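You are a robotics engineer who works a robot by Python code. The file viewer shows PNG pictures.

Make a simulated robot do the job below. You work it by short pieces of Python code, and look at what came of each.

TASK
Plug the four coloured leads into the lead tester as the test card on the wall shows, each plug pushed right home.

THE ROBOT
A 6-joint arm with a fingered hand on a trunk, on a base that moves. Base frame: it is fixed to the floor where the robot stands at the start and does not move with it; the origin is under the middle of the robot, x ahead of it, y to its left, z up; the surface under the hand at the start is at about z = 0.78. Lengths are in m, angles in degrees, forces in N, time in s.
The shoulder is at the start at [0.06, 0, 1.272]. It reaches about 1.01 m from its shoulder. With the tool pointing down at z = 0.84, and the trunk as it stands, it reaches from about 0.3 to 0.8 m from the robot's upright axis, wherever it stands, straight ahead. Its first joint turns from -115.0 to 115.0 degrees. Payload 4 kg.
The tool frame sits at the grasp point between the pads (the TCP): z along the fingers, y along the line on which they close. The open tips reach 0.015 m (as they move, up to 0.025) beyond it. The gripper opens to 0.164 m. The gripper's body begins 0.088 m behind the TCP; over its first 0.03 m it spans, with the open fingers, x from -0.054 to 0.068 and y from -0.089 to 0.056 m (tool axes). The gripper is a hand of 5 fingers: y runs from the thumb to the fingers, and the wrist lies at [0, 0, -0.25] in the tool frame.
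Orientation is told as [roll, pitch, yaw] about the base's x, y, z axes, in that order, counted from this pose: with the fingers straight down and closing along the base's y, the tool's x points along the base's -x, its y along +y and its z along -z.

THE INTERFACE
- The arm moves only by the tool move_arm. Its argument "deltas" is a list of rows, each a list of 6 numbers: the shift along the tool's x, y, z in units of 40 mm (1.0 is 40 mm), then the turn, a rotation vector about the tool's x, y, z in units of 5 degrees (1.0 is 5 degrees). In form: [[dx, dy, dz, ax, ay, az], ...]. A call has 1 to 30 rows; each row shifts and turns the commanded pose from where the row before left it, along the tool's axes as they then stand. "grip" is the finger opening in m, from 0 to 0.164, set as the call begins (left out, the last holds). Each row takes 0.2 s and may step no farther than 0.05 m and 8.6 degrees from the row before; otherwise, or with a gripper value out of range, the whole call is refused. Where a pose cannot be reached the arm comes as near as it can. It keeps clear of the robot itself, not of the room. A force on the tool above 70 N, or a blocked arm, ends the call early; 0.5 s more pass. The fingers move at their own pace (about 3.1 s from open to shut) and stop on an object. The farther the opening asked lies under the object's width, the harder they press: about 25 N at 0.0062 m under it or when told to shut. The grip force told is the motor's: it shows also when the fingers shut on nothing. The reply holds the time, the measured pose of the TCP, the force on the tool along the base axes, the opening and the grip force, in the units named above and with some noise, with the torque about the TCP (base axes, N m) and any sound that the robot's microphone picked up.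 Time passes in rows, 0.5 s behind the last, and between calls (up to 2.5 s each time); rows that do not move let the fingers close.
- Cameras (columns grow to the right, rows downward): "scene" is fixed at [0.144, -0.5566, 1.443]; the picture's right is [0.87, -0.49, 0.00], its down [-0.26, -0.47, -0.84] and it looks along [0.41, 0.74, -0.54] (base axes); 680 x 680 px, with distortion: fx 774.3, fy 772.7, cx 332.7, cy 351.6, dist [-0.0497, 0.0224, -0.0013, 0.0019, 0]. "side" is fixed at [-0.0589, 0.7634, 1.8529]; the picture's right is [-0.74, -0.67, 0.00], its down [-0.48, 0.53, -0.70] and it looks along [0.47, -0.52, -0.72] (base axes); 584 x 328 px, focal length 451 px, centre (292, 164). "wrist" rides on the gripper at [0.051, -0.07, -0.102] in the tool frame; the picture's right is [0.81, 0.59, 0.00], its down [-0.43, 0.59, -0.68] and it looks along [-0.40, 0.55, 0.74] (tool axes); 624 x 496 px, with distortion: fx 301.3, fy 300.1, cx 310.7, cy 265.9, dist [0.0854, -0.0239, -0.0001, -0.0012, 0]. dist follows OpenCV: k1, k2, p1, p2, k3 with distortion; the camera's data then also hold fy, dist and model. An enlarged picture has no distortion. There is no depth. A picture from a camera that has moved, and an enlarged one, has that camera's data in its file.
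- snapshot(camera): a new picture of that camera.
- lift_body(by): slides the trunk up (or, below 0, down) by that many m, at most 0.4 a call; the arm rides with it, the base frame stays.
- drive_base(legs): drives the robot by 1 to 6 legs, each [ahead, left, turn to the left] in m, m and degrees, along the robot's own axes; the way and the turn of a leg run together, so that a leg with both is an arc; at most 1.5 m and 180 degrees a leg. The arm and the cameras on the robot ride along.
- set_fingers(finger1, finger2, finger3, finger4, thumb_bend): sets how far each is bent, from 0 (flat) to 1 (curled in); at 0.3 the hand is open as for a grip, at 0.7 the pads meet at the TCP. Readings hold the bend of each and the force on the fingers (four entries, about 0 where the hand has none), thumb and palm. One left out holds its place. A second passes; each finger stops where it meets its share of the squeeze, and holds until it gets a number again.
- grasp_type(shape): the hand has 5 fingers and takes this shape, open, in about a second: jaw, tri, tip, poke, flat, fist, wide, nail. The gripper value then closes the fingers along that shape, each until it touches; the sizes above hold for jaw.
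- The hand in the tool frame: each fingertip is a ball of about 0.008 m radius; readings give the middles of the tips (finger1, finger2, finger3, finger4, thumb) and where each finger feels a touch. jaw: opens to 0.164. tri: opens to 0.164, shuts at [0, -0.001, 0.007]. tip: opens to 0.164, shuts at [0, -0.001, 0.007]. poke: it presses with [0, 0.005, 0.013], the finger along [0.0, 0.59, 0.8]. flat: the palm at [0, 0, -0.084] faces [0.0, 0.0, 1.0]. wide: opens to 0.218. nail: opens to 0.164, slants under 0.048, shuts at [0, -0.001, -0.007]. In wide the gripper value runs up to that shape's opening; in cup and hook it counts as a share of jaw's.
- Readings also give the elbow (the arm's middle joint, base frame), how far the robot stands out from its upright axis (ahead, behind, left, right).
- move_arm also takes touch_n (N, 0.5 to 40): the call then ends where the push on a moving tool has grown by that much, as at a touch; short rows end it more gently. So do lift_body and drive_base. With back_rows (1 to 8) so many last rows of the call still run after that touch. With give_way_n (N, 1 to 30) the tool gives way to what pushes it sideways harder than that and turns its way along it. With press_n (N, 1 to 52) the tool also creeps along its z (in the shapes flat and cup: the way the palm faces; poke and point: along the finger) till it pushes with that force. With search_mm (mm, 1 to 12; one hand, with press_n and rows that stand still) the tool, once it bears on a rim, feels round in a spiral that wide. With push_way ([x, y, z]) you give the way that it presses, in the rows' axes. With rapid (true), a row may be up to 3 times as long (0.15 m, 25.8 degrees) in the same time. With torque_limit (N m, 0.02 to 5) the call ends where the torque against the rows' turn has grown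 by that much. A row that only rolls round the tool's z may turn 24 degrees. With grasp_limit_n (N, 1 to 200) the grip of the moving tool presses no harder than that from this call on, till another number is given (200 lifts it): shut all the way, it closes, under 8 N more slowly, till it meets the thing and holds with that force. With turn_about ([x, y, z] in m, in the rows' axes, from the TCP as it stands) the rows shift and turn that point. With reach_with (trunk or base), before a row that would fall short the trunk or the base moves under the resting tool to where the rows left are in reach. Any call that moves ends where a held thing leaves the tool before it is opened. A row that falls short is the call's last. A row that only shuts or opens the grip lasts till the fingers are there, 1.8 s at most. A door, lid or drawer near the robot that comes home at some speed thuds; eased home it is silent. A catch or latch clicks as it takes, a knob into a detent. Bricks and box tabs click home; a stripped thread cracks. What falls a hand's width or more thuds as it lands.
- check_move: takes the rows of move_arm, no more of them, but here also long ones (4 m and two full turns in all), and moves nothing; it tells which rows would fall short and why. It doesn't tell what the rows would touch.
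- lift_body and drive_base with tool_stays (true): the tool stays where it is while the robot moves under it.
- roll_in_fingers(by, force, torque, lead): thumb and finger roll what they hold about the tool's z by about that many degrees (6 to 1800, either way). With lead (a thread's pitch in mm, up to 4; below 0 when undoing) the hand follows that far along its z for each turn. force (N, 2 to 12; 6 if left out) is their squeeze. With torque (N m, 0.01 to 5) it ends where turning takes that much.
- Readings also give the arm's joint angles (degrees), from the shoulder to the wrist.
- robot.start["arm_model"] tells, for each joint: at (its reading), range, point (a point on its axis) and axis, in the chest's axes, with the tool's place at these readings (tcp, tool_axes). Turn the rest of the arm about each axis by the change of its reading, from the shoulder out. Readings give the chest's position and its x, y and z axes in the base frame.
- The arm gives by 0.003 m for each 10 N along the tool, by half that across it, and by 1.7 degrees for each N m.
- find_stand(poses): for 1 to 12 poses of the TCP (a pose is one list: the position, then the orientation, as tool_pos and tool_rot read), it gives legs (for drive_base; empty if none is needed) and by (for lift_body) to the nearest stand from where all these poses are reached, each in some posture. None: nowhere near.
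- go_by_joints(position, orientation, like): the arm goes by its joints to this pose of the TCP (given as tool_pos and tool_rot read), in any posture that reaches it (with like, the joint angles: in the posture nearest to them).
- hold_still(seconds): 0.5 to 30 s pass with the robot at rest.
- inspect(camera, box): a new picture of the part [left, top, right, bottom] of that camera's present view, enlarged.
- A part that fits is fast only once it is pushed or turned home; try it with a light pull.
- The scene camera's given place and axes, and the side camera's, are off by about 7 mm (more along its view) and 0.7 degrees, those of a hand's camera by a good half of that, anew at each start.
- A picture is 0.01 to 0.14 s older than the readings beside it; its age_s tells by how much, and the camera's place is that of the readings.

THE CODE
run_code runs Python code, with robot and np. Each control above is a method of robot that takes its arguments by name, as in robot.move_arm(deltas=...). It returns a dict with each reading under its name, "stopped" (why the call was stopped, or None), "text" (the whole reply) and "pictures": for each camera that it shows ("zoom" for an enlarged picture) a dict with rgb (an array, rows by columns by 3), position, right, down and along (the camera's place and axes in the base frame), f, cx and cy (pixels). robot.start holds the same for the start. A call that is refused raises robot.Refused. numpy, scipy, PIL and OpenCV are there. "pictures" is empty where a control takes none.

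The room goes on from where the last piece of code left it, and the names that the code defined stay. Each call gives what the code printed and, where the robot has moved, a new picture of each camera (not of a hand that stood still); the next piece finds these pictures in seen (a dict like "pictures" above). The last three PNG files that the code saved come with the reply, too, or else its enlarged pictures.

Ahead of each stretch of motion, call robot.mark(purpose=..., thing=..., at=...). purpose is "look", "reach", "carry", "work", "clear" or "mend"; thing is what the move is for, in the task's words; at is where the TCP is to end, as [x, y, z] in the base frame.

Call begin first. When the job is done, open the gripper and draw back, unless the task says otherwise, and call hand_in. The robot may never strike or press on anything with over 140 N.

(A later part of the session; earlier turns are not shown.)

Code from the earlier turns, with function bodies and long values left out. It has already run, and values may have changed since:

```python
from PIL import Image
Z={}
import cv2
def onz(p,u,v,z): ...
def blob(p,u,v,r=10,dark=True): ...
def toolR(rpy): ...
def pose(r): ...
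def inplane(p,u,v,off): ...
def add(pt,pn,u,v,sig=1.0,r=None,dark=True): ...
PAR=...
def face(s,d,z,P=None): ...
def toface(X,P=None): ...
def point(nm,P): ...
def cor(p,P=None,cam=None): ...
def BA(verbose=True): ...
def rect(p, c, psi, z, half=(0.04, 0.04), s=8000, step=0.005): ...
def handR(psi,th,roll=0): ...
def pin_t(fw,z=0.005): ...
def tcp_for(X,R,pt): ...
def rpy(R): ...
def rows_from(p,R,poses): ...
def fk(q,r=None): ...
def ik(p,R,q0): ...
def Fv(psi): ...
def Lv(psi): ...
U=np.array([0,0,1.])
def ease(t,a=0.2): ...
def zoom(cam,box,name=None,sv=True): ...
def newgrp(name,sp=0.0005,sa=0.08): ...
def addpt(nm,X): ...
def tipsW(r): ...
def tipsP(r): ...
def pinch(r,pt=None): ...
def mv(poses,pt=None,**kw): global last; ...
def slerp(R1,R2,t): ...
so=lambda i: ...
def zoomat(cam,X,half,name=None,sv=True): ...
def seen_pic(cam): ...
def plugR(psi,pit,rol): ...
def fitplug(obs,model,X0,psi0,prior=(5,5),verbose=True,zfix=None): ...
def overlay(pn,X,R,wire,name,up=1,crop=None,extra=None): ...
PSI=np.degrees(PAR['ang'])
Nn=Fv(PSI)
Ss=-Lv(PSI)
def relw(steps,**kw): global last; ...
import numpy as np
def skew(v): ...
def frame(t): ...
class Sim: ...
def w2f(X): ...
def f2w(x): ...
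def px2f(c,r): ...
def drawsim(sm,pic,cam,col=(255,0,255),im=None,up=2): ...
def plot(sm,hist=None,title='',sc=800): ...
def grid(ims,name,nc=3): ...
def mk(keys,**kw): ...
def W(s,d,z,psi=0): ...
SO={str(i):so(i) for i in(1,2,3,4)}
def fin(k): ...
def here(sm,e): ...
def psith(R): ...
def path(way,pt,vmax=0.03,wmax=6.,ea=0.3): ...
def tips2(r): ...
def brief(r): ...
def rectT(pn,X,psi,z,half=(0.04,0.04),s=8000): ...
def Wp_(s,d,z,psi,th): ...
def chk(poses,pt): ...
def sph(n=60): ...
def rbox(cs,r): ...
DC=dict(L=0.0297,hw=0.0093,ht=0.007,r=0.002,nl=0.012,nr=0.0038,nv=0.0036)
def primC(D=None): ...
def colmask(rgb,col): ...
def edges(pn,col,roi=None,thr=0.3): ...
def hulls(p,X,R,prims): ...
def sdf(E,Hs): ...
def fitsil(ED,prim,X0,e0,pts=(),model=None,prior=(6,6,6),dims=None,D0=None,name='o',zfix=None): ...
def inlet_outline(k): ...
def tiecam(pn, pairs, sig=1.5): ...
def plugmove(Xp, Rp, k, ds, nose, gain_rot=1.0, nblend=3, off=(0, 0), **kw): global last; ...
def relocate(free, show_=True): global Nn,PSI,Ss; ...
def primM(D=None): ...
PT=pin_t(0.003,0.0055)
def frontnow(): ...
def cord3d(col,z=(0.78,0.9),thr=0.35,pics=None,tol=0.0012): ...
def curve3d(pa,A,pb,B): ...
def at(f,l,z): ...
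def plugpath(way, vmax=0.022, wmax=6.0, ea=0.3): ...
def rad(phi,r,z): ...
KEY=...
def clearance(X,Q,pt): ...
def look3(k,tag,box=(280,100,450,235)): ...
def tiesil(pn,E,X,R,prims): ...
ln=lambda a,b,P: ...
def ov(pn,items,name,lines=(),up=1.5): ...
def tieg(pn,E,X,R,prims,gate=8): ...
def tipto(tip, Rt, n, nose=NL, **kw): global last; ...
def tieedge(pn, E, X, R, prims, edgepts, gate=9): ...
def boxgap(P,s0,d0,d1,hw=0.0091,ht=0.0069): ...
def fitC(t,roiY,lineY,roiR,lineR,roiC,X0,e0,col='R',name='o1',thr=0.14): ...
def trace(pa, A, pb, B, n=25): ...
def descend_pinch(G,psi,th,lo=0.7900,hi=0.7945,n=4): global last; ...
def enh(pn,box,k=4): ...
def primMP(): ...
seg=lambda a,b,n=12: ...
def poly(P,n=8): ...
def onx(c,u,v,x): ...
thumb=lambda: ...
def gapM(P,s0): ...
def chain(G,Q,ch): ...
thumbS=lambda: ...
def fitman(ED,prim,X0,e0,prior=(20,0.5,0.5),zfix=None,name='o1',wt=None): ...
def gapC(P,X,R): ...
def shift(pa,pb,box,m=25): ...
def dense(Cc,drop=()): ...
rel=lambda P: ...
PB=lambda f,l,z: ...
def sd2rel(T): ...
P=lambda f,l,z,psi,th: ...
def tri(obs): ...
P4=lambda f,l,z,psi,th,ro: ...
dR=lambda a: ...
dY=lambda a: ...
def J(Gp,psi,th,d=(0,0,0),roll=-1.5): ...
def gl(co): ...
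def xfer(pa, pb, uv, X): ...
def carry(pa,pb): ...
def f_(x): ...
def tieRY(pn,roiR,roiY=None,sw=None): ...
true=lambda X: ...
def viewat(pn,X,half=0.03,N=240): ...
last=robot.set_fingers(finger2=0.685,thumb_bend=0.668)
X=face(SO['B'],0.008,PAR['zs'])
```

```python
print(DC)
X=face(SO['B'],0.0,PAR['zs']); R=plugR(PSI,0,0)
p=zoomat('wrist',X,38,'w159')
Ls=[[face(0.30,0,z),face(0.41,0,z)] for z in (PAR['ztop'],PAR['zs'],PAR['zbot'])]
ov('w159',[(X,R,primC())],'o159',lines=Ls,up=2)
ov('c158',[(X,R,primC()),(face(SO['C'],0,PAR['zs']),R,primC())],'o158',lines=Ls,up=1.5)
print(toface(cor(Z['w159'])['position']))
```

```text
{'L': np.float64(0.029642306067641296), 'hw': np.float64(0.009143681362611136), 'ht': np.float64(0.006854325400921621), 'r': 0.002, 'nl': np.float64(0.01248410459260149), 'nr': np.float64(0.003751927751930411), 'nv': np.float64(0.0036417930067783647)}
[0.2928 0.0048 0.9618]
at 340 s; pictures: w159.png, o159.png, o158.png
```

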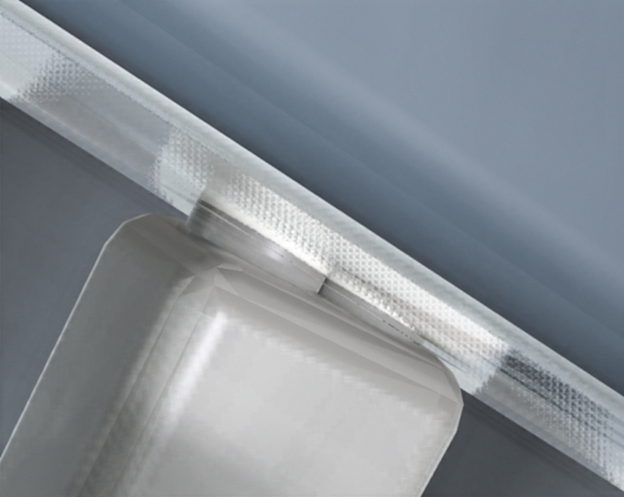

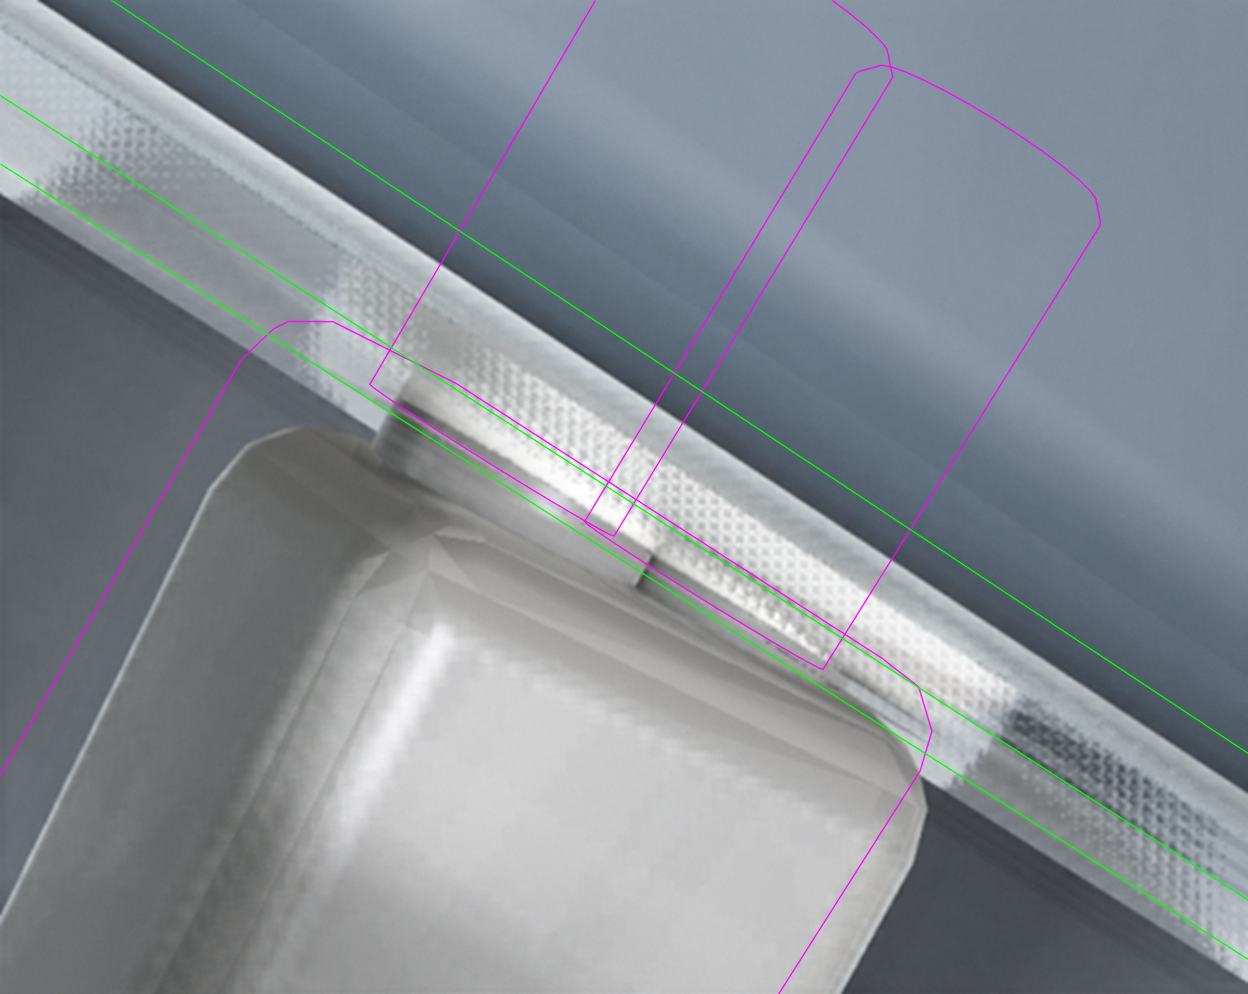

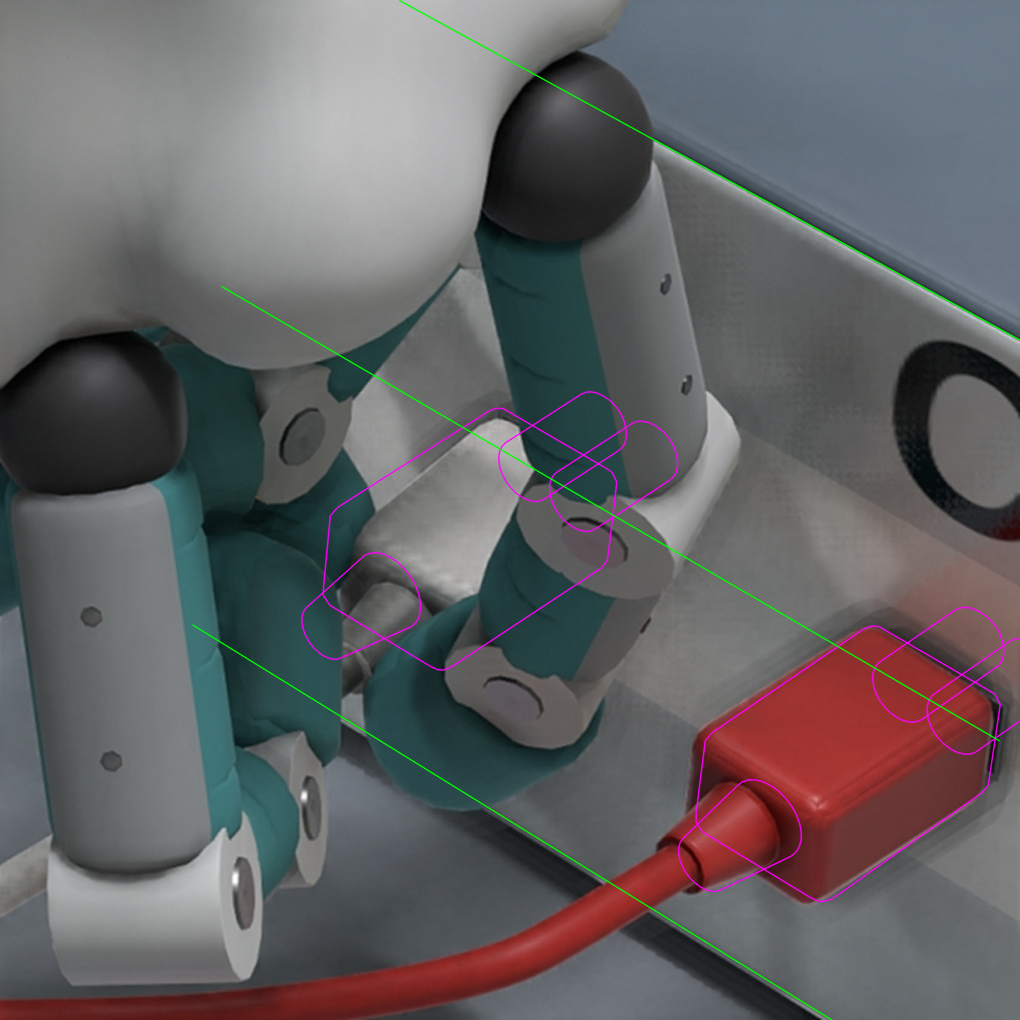

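```python
robot.mark(purpose='mend',thing='white lead connector in inlet B',at=[float(x) for x in pose(last)[0]-0.004*Ss])
r=relw([-0.001*Ss+0.0002*Nn+0.0001*U]*4+[np.zeros(3)]*2,touch_n=7)
F=np.array(r['mean force'] or r['contact_force']); print('F n,s,u',F@Nn,F@Ss,F[2])
X=face(SO['B'],0.008,PAR['zs'])
p=zoomat('wrist',X,70,'w160')
p=zoomat('scene',X,45,'c160')
```

```text
stopped None | sdz [0.3458 0.0283 0.8354] | psi,th,roll [ 9.43 21.59 -2.83] | F [-14.0, -4.4, 0.0] [-14.18, -4.16, 0.96] M [-0.09, 0.04, -0.15] ff [0.1, 16.6, 0.0, 0.0, 9.5, 0.0] bend [1.0, 0.67, 0.75, 0.75, 0.67] t 341.2
    ['touch: [-, [0.0038, 0.0136, 0.007], -, -, [0.0032, -0.0037, 0.003]]']
    thumb,f2 [ 0.0027 -0.0077  0.0004 -0.005   0.0167  0.0067] z [0.8396 0.8322]
F n,s,u -14.743381899626252 1.0053308717894818 0.96
at 341 s; pictures: scene, wrist, side, w160.png, c160.png
```

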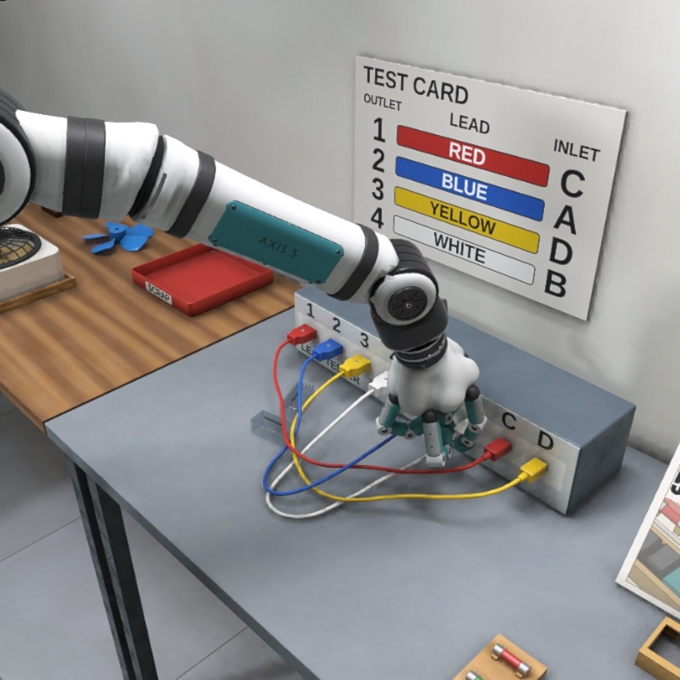

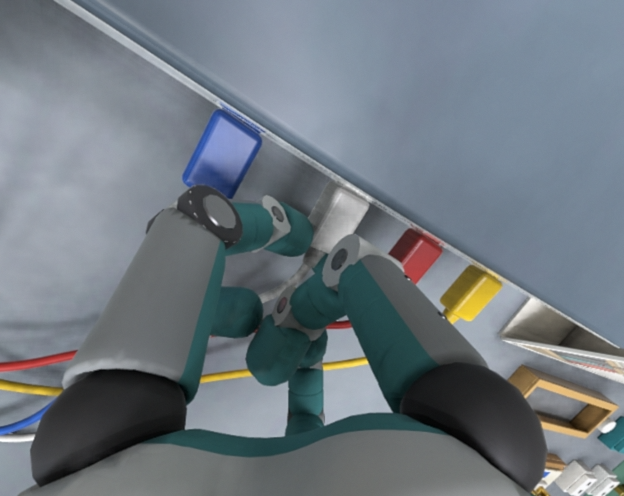

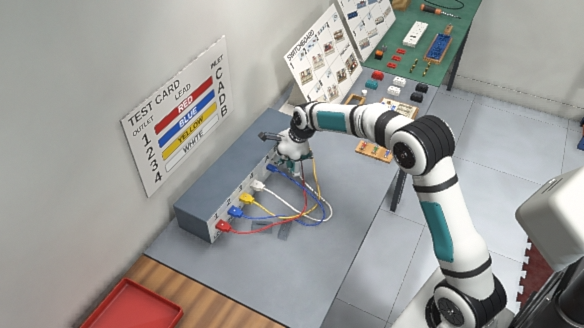

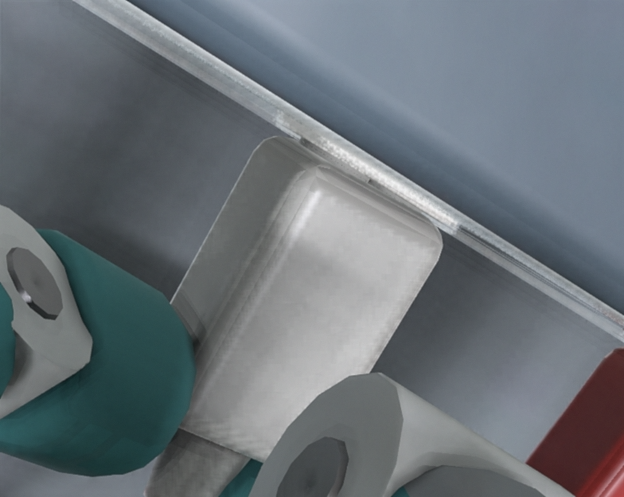

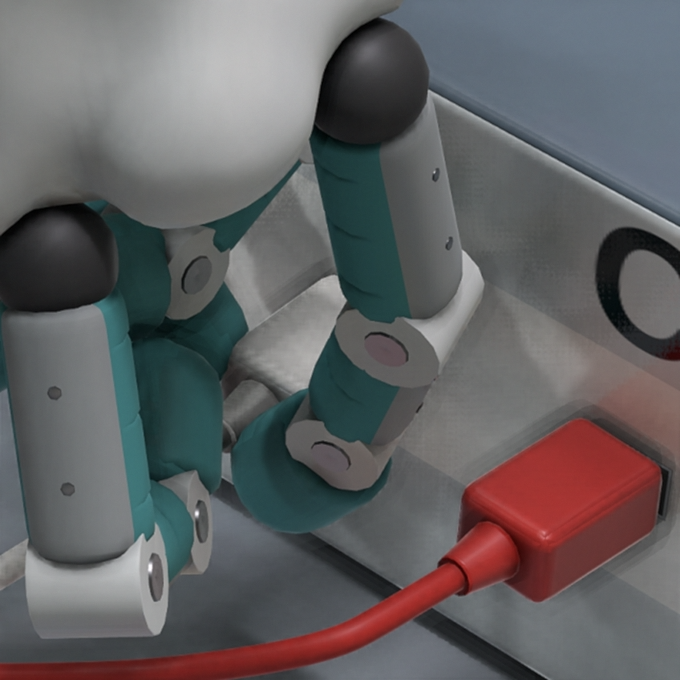

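```python
X=face(SO['B'],0.0,PAR['zs']); R=plugR(PSI,0,0)
p=zoomat('wrist',X,38,'w161')
ov('w161',[(X,R,primC())],'o161',lines=Ls,up=2)
ov('c160',[(X,R,primC()),(face(SO['C'],0,PAR['zs']),R,primC())],'o160',lines=Ls,up=1.5)
print(toface(cor(Z['w161'])['position']))
```

```text
[0.2898 0.0012 0.9631]
at 341 s; pictures: w161.png, o161.png, o160.png
```

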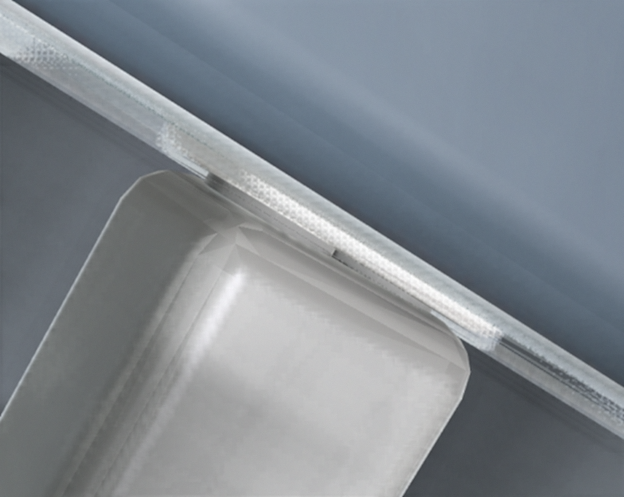

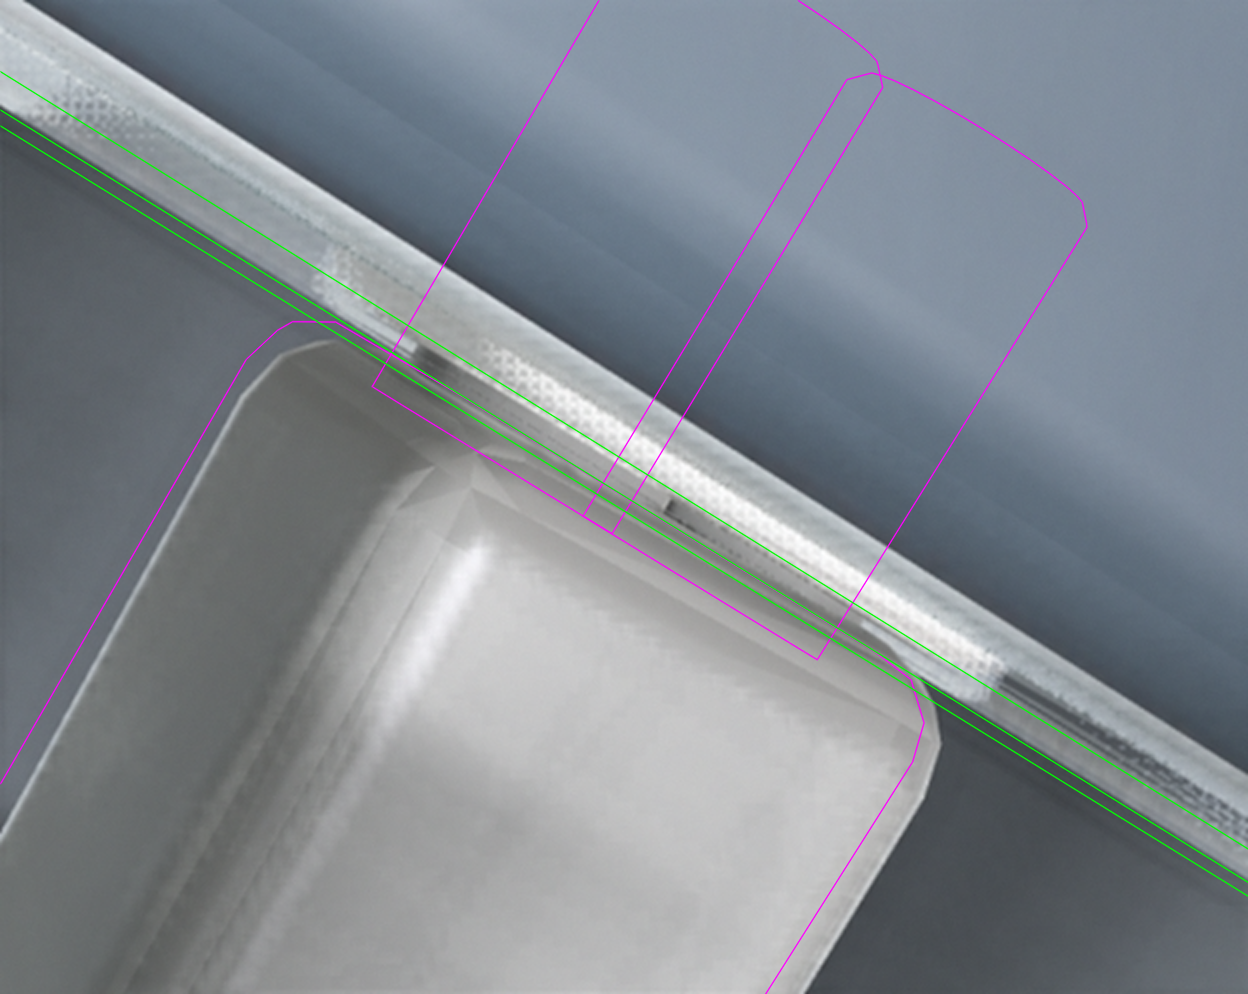

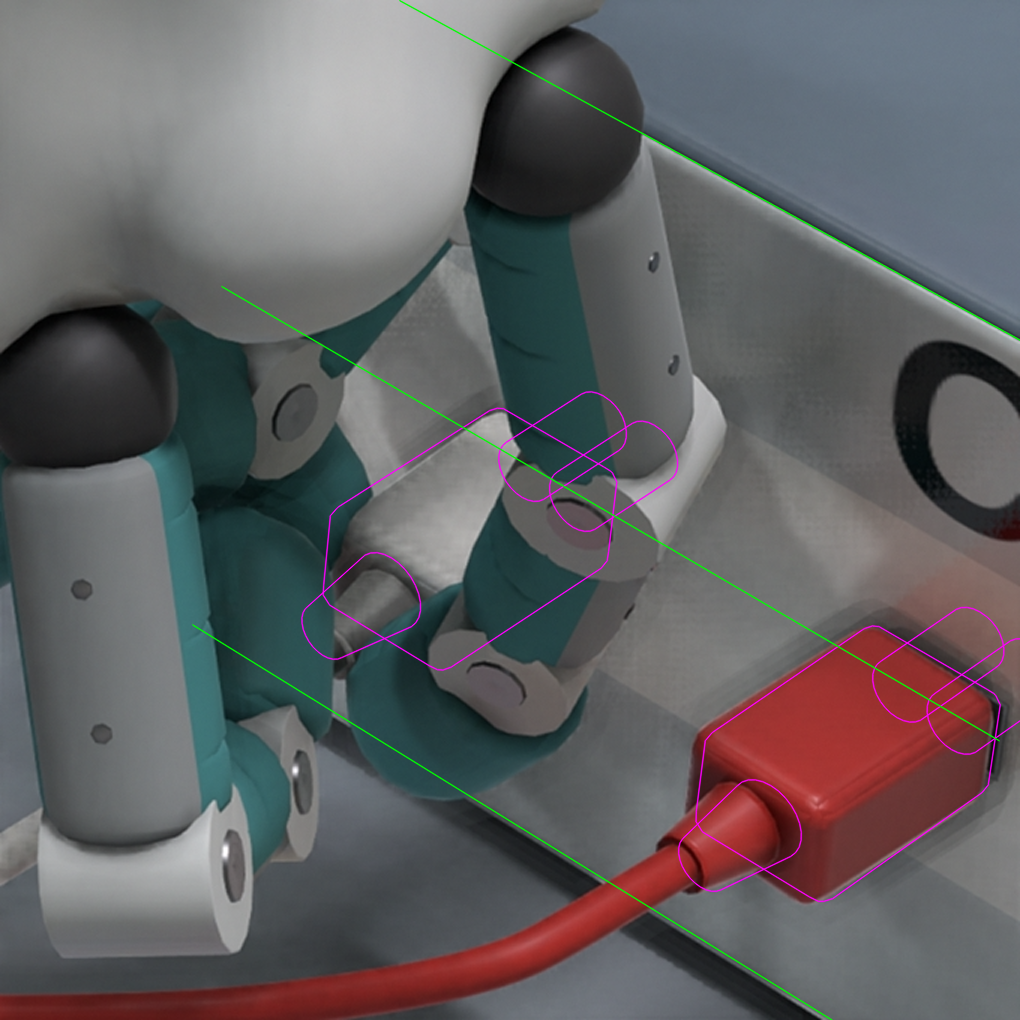

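```python
robot.mark(purpose='mend',thing='white lead connector in inlet B',at=[float(x) for x in pose(last)[0]-0.0015*Ss+0.0005*Nn])
r=relw([-0.0008*Ss+0.0006*Nn+0.0004*U]*3+[np.zeros(3)]*2,touch_n=6)
F=np.array(r['mean force'] or r['contact_force']); print('F n,s,u',F@Nn,F@Ss,F[2])
X=face(SO['B'],0.0,PAR['zs']); R=plugR(PSI,0,0)
p=zoomat('wrist',X,38,'w162')
p=zoomat('scene',face(SO['B'],0.008,PAR['zs']),45,'c162',False)
ov('c162',[(X,R,primC()),(face(SO['C'],0,PAR['zs']),R,primC())],'o162',lines=Ls,up=1.5)
print(toface(cor(Z['w162'])['position']))
```

```text
stopped stopped in row 5: the held thing left the tool; the commanded pose is now the measured one | sdz [0.3444 0.027  0.8365] | psi,th,roll [ 9.23 21.59 -2.83] | F [-5.5, -6.7, 2.4] [-9.51, -6.59, -0.07] M [-0.07, 0.02, -0.09] ff [0.1, 10.0, 0.1, 0.0, 0.0, 0.0] bend [1.0, 0.68, 0.75, 0.75, 0.66] t 342.9
    ['touch: [-, [0.0007, 0.0115, 0.007], -, -, -]']
    thumb,f2 [ 0.0039 -0.0127  0.0049 -0.0061  0.0138  0.0064] z [0.8368 0.833 ]
F n,s,u -10.707034152282308 4.384930975723594 -0.07
[0.2901 0.0006 0.9636]
at 343 s; pictures: scene, wrist, side, w162.png, o162.png
```

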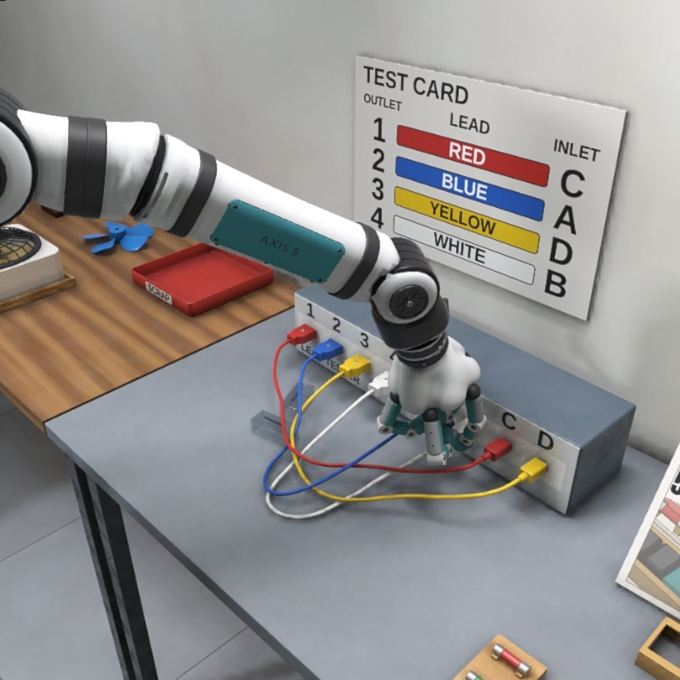

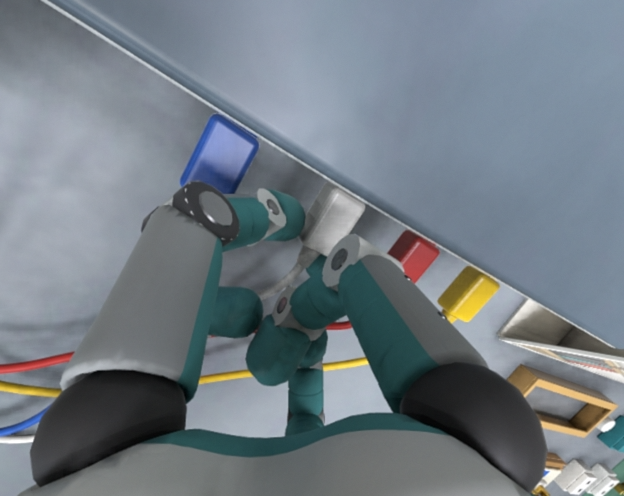

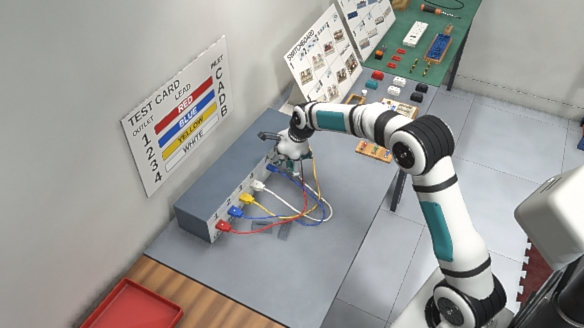

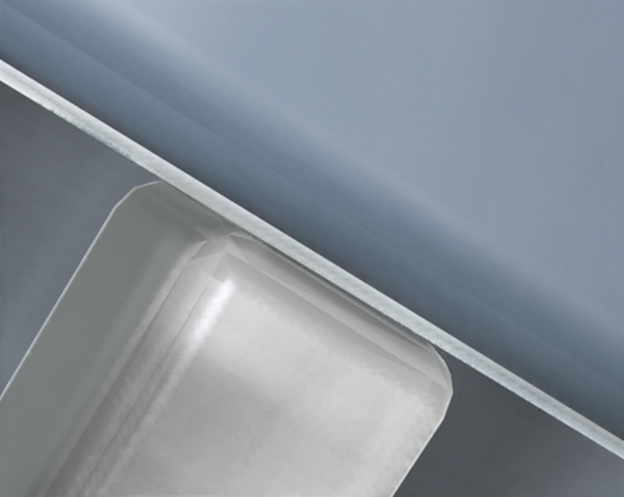

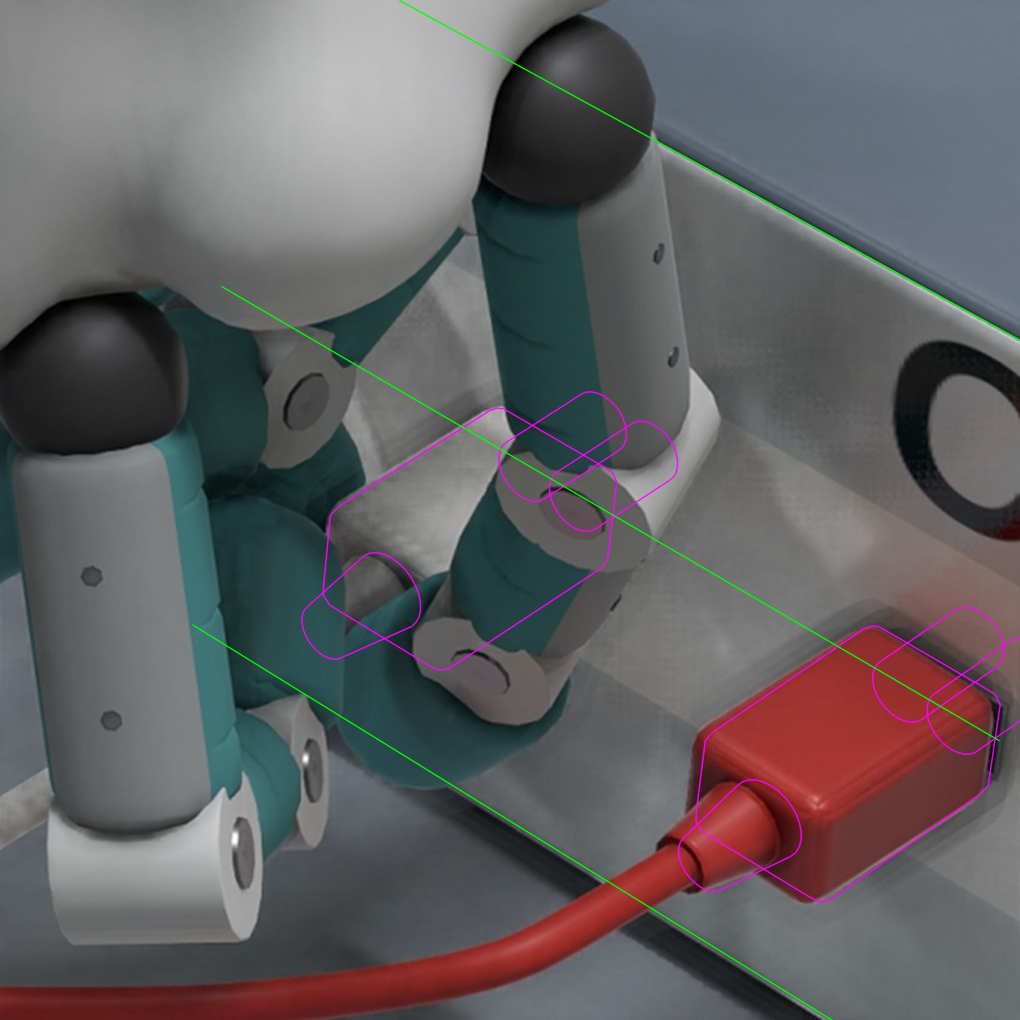

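```python
for n,t in zip('f1 f2 f3 f4 th'.split(),tipsW(last)): print(n,toface(t))
clearance(pinch(last),pose(last)[1],PT)
print(KEY, PT)
print(last['text'])
p=zoomat('wrist',face(SO['B'],0.03,PAR['zs']),130,'w163')
p=zoomat('scene',face(SO['B'],0.04,PAR['zs']),75,'c163')
p=zoomat('side',face(SO['B'],0.04,PAR['zs']),45,'s163')
```

```text
f1 [0.3406 0.0683 0.8759]
f2 [0.3579 0.0359 0.833 ]
f3 [0.3568 0.0644 0.8632]
f4 [0.3251 0.0637 0.8615]
th [0.3317 0.0257 0.8368]
   f1pip      s 0.342 d 0.016 z 0.111  gap to tester 0.005
   f1base     s 0.339 d 0.024 z 0.160  gap to tester 0.046
   thpip      s 0.299 d 0.033 z 0.104  gap to tester 0.021
   thpip_open s 0.288 d 0.030 z 0.106  gap to tester 0.018
   thbase     s 0.296 d 0.050 z 0.147  gap to tester 0.052
   f2pip      s 0.395 d 0.036 z 0.111  gap to tester 0.024
   cam        s 0.285 d 0.000 z 0.183  gap to tester 0.059
   f3dip      s 0.367 d 0.076 z 0.071  gap to tester 0.067
   f3pip      s 0.380 d 0.105 z 0.085  gap to tester 0.093
   f4dip      s 0.315 d 0.073 z 0.068  gap to tester 0.064
   f4pip      s 0.298 d 0.100 z 0.081  gap to tester 0.088
   thpip_wide s 0.279 d 0.028 z 0.109  gap to tester 0.016
{'f1pip': (array([ 0.032 , -0.0104, -0.043 ]), 0.012), 'f1base': (array([ 0.0428, -0.0139, -0.092 ]), 0.013), 'thpip': (array([ 0.   , -0.045, -0.046]), 0.012), 'thpip_open': (array([ 0.   , -0.056, -0.047]), 0.012), 'thbase': (array([ 0.   , -0.045, -0.092]), 0.013), 'f2pip': (array([ 0.0329,  0.0453, -0.047 ]), 0.012), 'cam': (array([ 0.053, -0.074, -0.108]), 0.018), 'f3dip': (array([-0.0262,  0.036 , -0.026 ]), 0.0095), 'f3pip': (array([-0.0411,  0.0566, -0.049 ]), 0.012), 'f4dip': (array([-0.0423, -0.0138, -0.026 ]), 0.0095), 'f4pip': (array([-0.0666, -0.0216, -0.049 ]), 0.012), 'thpip_wide': (array([ 0.   , -0.066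, -0.05 ]), 0.012)} [ 0.0029 -0.0009  0.0055]
time: 342.9
tool_pos: [0.644, 0.0332, 0.8405]
tool_rot: [-4.1, 21.4, 171.0]
contact_force: [-5.5, -6.7, 2.4]
mean force: [-9.51, -6.59, -0.07]
moment: [-0.07, 0.02, -0.09]
opening: 0.0446
gripper_force: 5.2
shape: fingers
bend: [1.0, 0.68, 0.75, 0.75, 0.66]
finger forces: [0.1, 10.0, 0.1, 0.0, 0.0, 0.0]
fingertips: [[-0.0198, 0.0069, -0.0464], [-0.0015, 0.015, 0.0064], [-0.0156, 0.0217, -0.0321], [-0.0263, -0.0082, -0.0324], [-0.0002, -0.0133, 0.0049]]
touch: [-, [0.0007, 0.0115, 0.007], -, -, -]
joint angles: [12.4, 31.3, 0.0, 89.1, 8.5, 38.7, 80.0]
elbow: [0.1898, 0.108, 1.2457]
joints allow a turn about the tool's z of: [90.0, -250.0]
trunk travel left (down, up): [-0.491, 0.499]
robot x, y, heading: [-0.079, 0.1558, -0.1]
stands out: [0.759, 0.344, 0.317, 0.317]
chest position: [-0.0797, 0.1582, 0.963]
chest axes: [[1.0, -0.0041, -0.0012], [0.0041, 1.0, 0.0002], [0.0012, -0.0002, 1.0]]
stopped in row 5: the held thing left the tool; the commanded pose is now the measured one
at 343 s; pictures: w163.png, c163.png, s163.png
```

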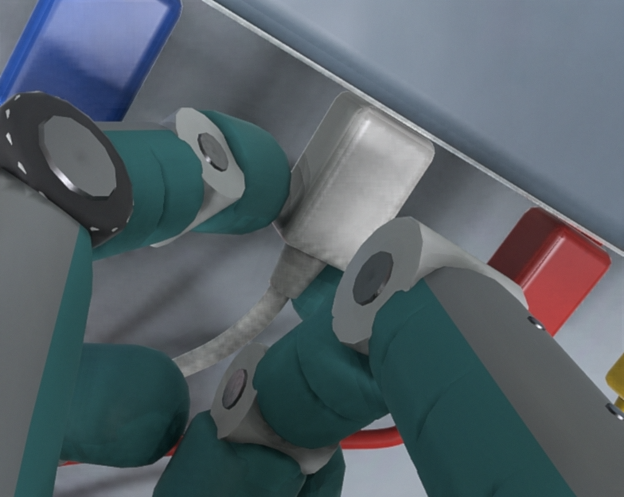

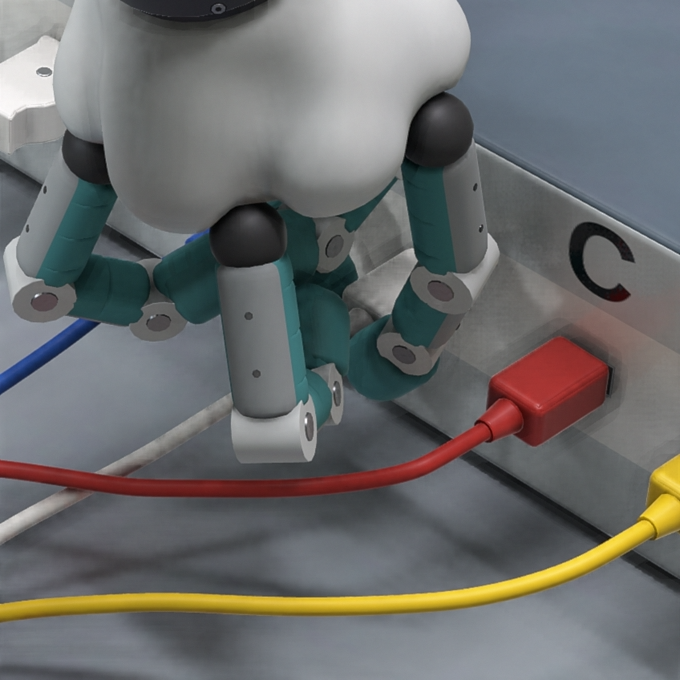

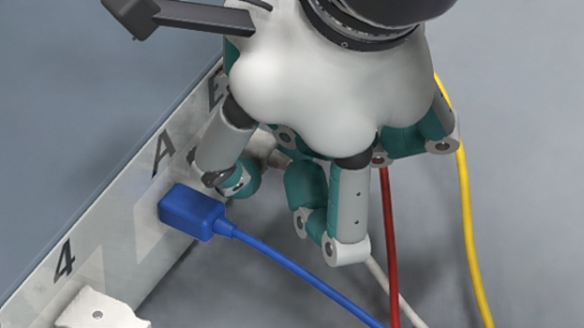

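```python
robot.mark(purpose='clear',thing='white lead connector in inlet B',at=[float(x) for x in pose(last)[0]-0.004*Nn])
r=relw([-0.002*Nn+0.0002*Ss]*2)
last=robot.set_fingers(finger2=0.635,thumb_bend=0.645); brief(last)
for n,t in zip('f1 f2 f3 f4 th'.split(),tipsW(last)): print(n,toface(t))
X=face(SO['B'],0.0,PAR['zs'])
p=zoomat('wrist',X,38,'w164')
p=zoomat('wrist',face(SO['B'],0.03,PAR['zs']),130,'w165')
p=zoomat('scene',face(SO['B'],0.008,PAR['zs']),45,'c164',False)
ov('c164',[(X,R,primC()),(face(SO['C'],0,PAR['zs']),R,primC())],'o164',lines=Ls,up=1.5)
```

```text
stopped None | sdz [0.344  0.0319 0.835 ] | psi,th,roll [ 9.27 21.53 -2.71] | F [-5.3, -5.0, -0.1] None M [-0.01, 0.03, -0.13] ff [0.0, 9.7, 0.0, 0.0, 0.0, 0.1] bend [1.0, 0.67, 0.75, 0.75, 0.68] t 343.8
    ['touch: [-, [0.0075, 0.0121, 0.0072], -, -, -]']
    thumb,f2 [ 0.0039 -0.0127  0.0049 -0.0014  0.0151  0.0061] z [0.8353 0.8335]
stopped None | sdz [0.3419 0.0296 0.8355] | psi,th,roll [ 9.43 21.59 -2.83] | F [-0.5, -0.1, -0.4] [-3.27, -2.23, -0.28] M [-0.01, -0.02, 0.03] ff [0.1, 0.0, 0.1, 0.0, 0.0, 0.0] bend [1.0, 0.61, 0.75, 0.75, 0.64] t 345.1
    thumb,f2 [ 0.004  -0.0128 -0.0022  0.0044  0.0257  0.0081] z [0.8424 0.8349]
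f1 [0.3382 0.0708 0.8749]
f2 [0.3677 0.0287 0.8349]
f3 [0.3545 0.0669 0.8622]
f4 [0.3228 0.0662 0.8605]
th [0.3287 0.0307 0.8424]
at 345 s; pictures: scene, wrist, side, w164.png, w165.png, o164.png
```

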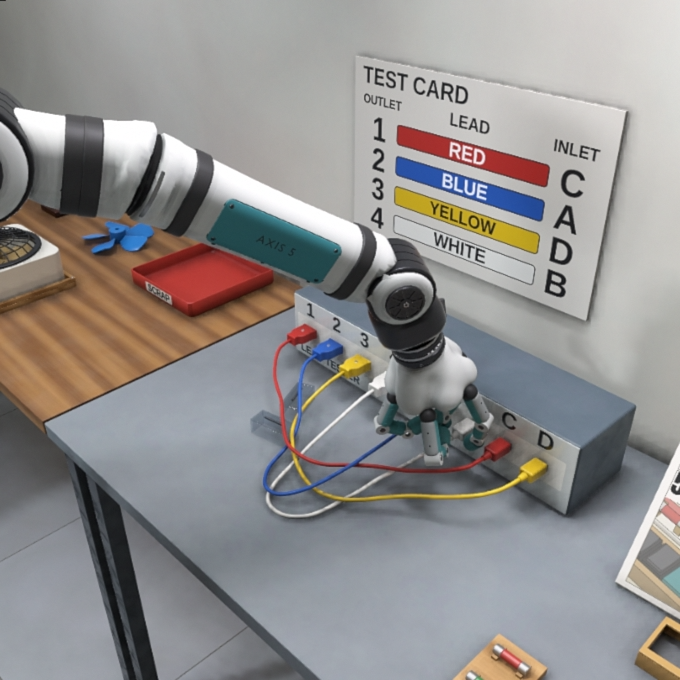

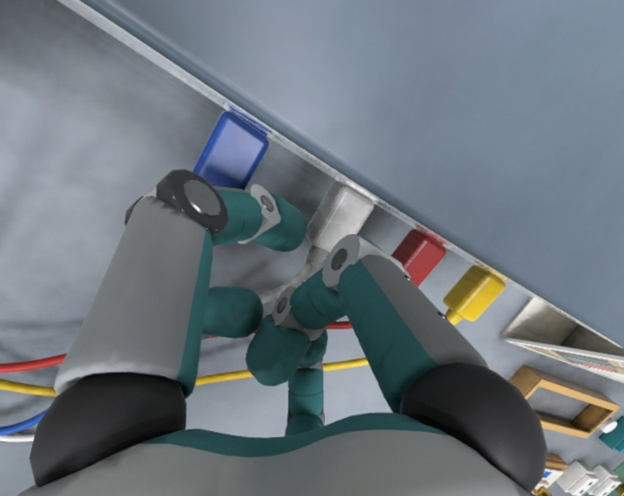

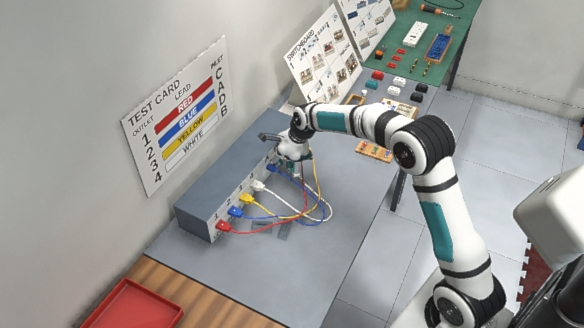

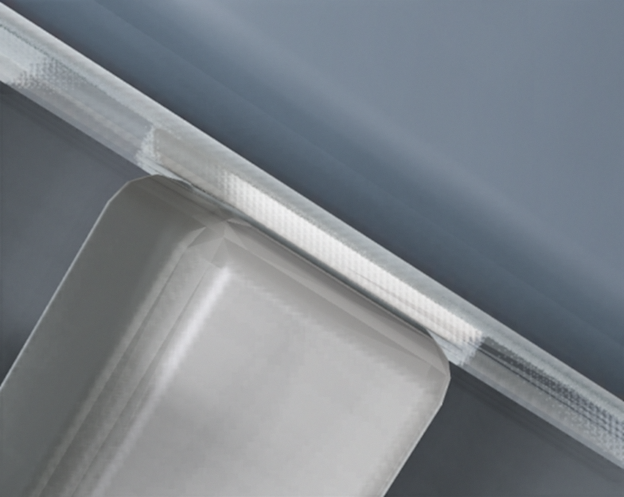

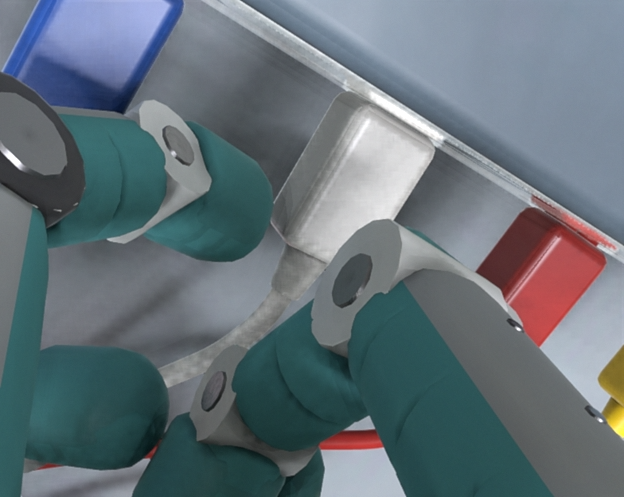

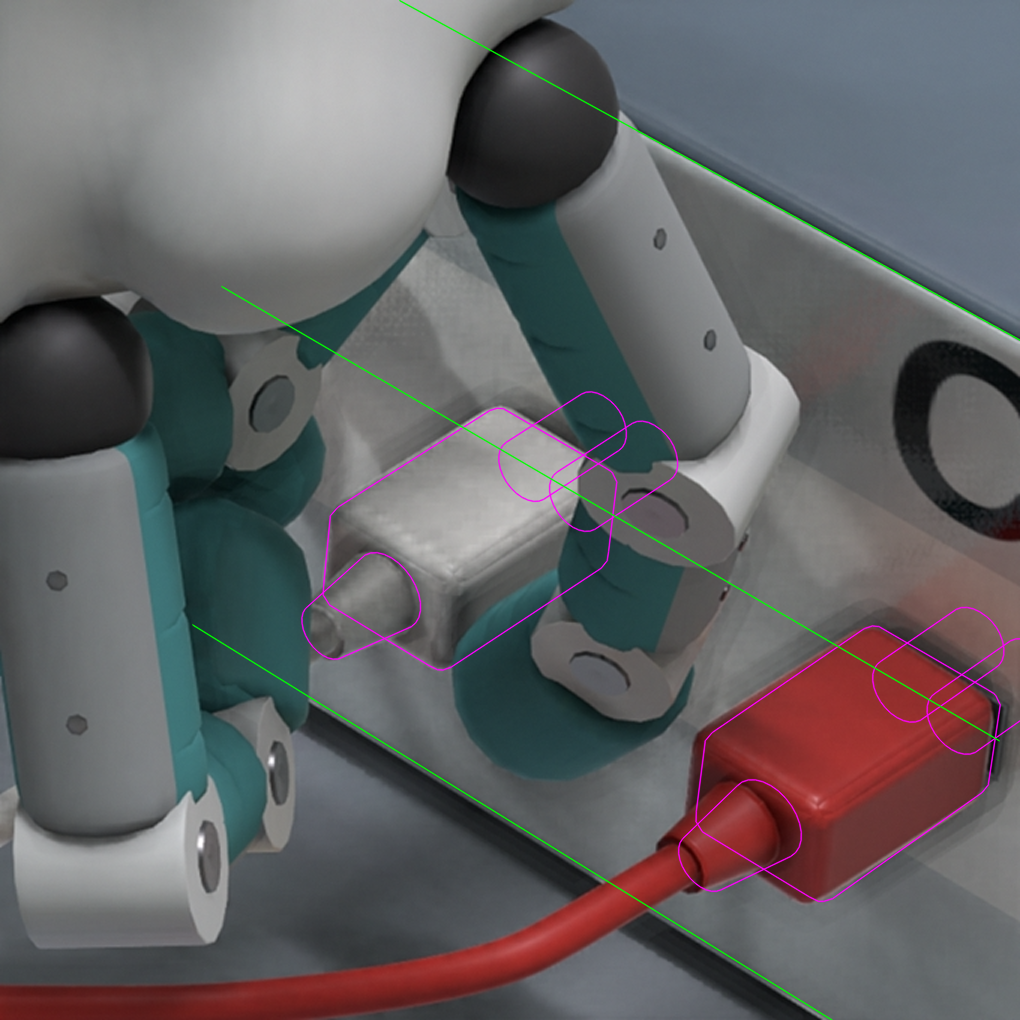

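```python
for k,h in (('A',50),('C',32),('D',32)):
    zoomat('wrist',face(SO[k],0.004,PAR['zs']),h,'g'+k)
```

```text
at 345 s; pictures: gA.png, gC.png, gD.png
```

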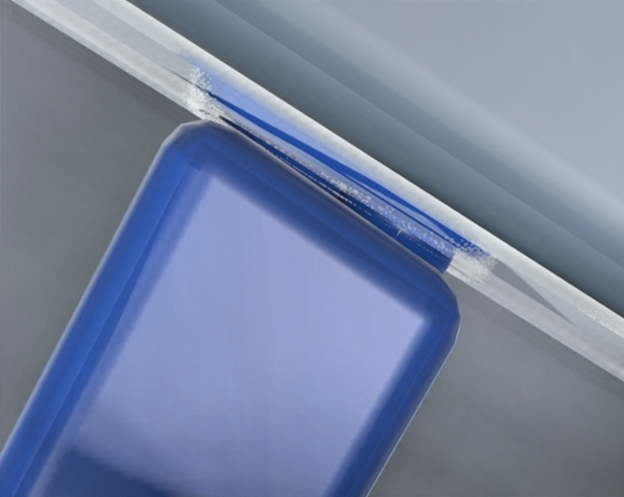

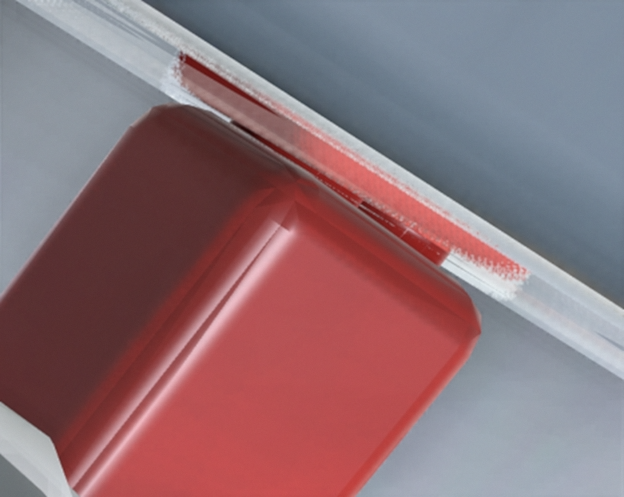

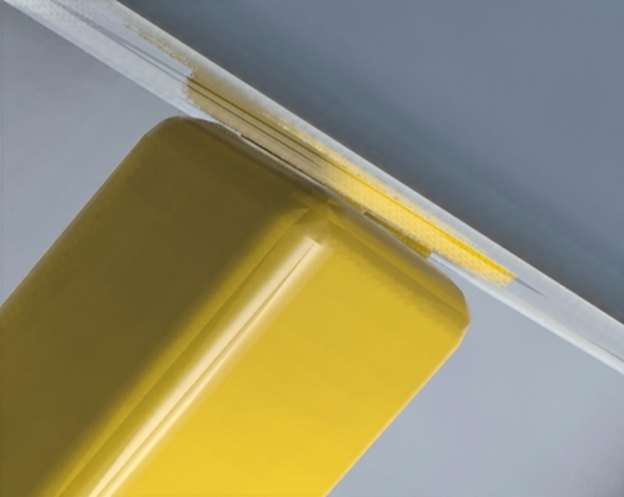

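```python
print([k for k in Z][-40:])
p=zoomat('wrist',face(SO['A'],0.001,PAR['zs']),30,'gA2')
c=cor(p); print('px/mm',c['f']/((face(SO['A'],0,PAR['zs'])-c['position'])@c['along'])/1000, toface(c['position']))
im=cv2.resize(np.asarray(p['rgb']).astype(np.uint8),None,fx=2,fy=2,interpolation=cv2.INTER_CUBIC); Image.fromarray(im).save('gA2b.png')
p=zoomat('side',face(SO['A'],0.015,PAR['zs']),20,'sA2')
```

```text
['w142', 'c144', 'w144', 'c145', 'w145', 'w146', 'w147', 'w148', 'w149', 'w150', 'w151', 'c152', 'w152', 'c153', 'w153', 'c154', 'c155', 'w155', 'c156', 'w156', 'w157', 'c157', 's157', 'w158', 'c158', 'w159', 'w160', 'c160', 'w161', 'w162', 'c162', 'w163', 'c163', 's163', 'w164', 'w165', 'c164', 'gA', 'gC', 'gD']
px/mm 28.254716302362457 [0.2864 0.0032 0.9632]
at 345 s; pictures: gA2.png, gA2b.png, sA2.png
```

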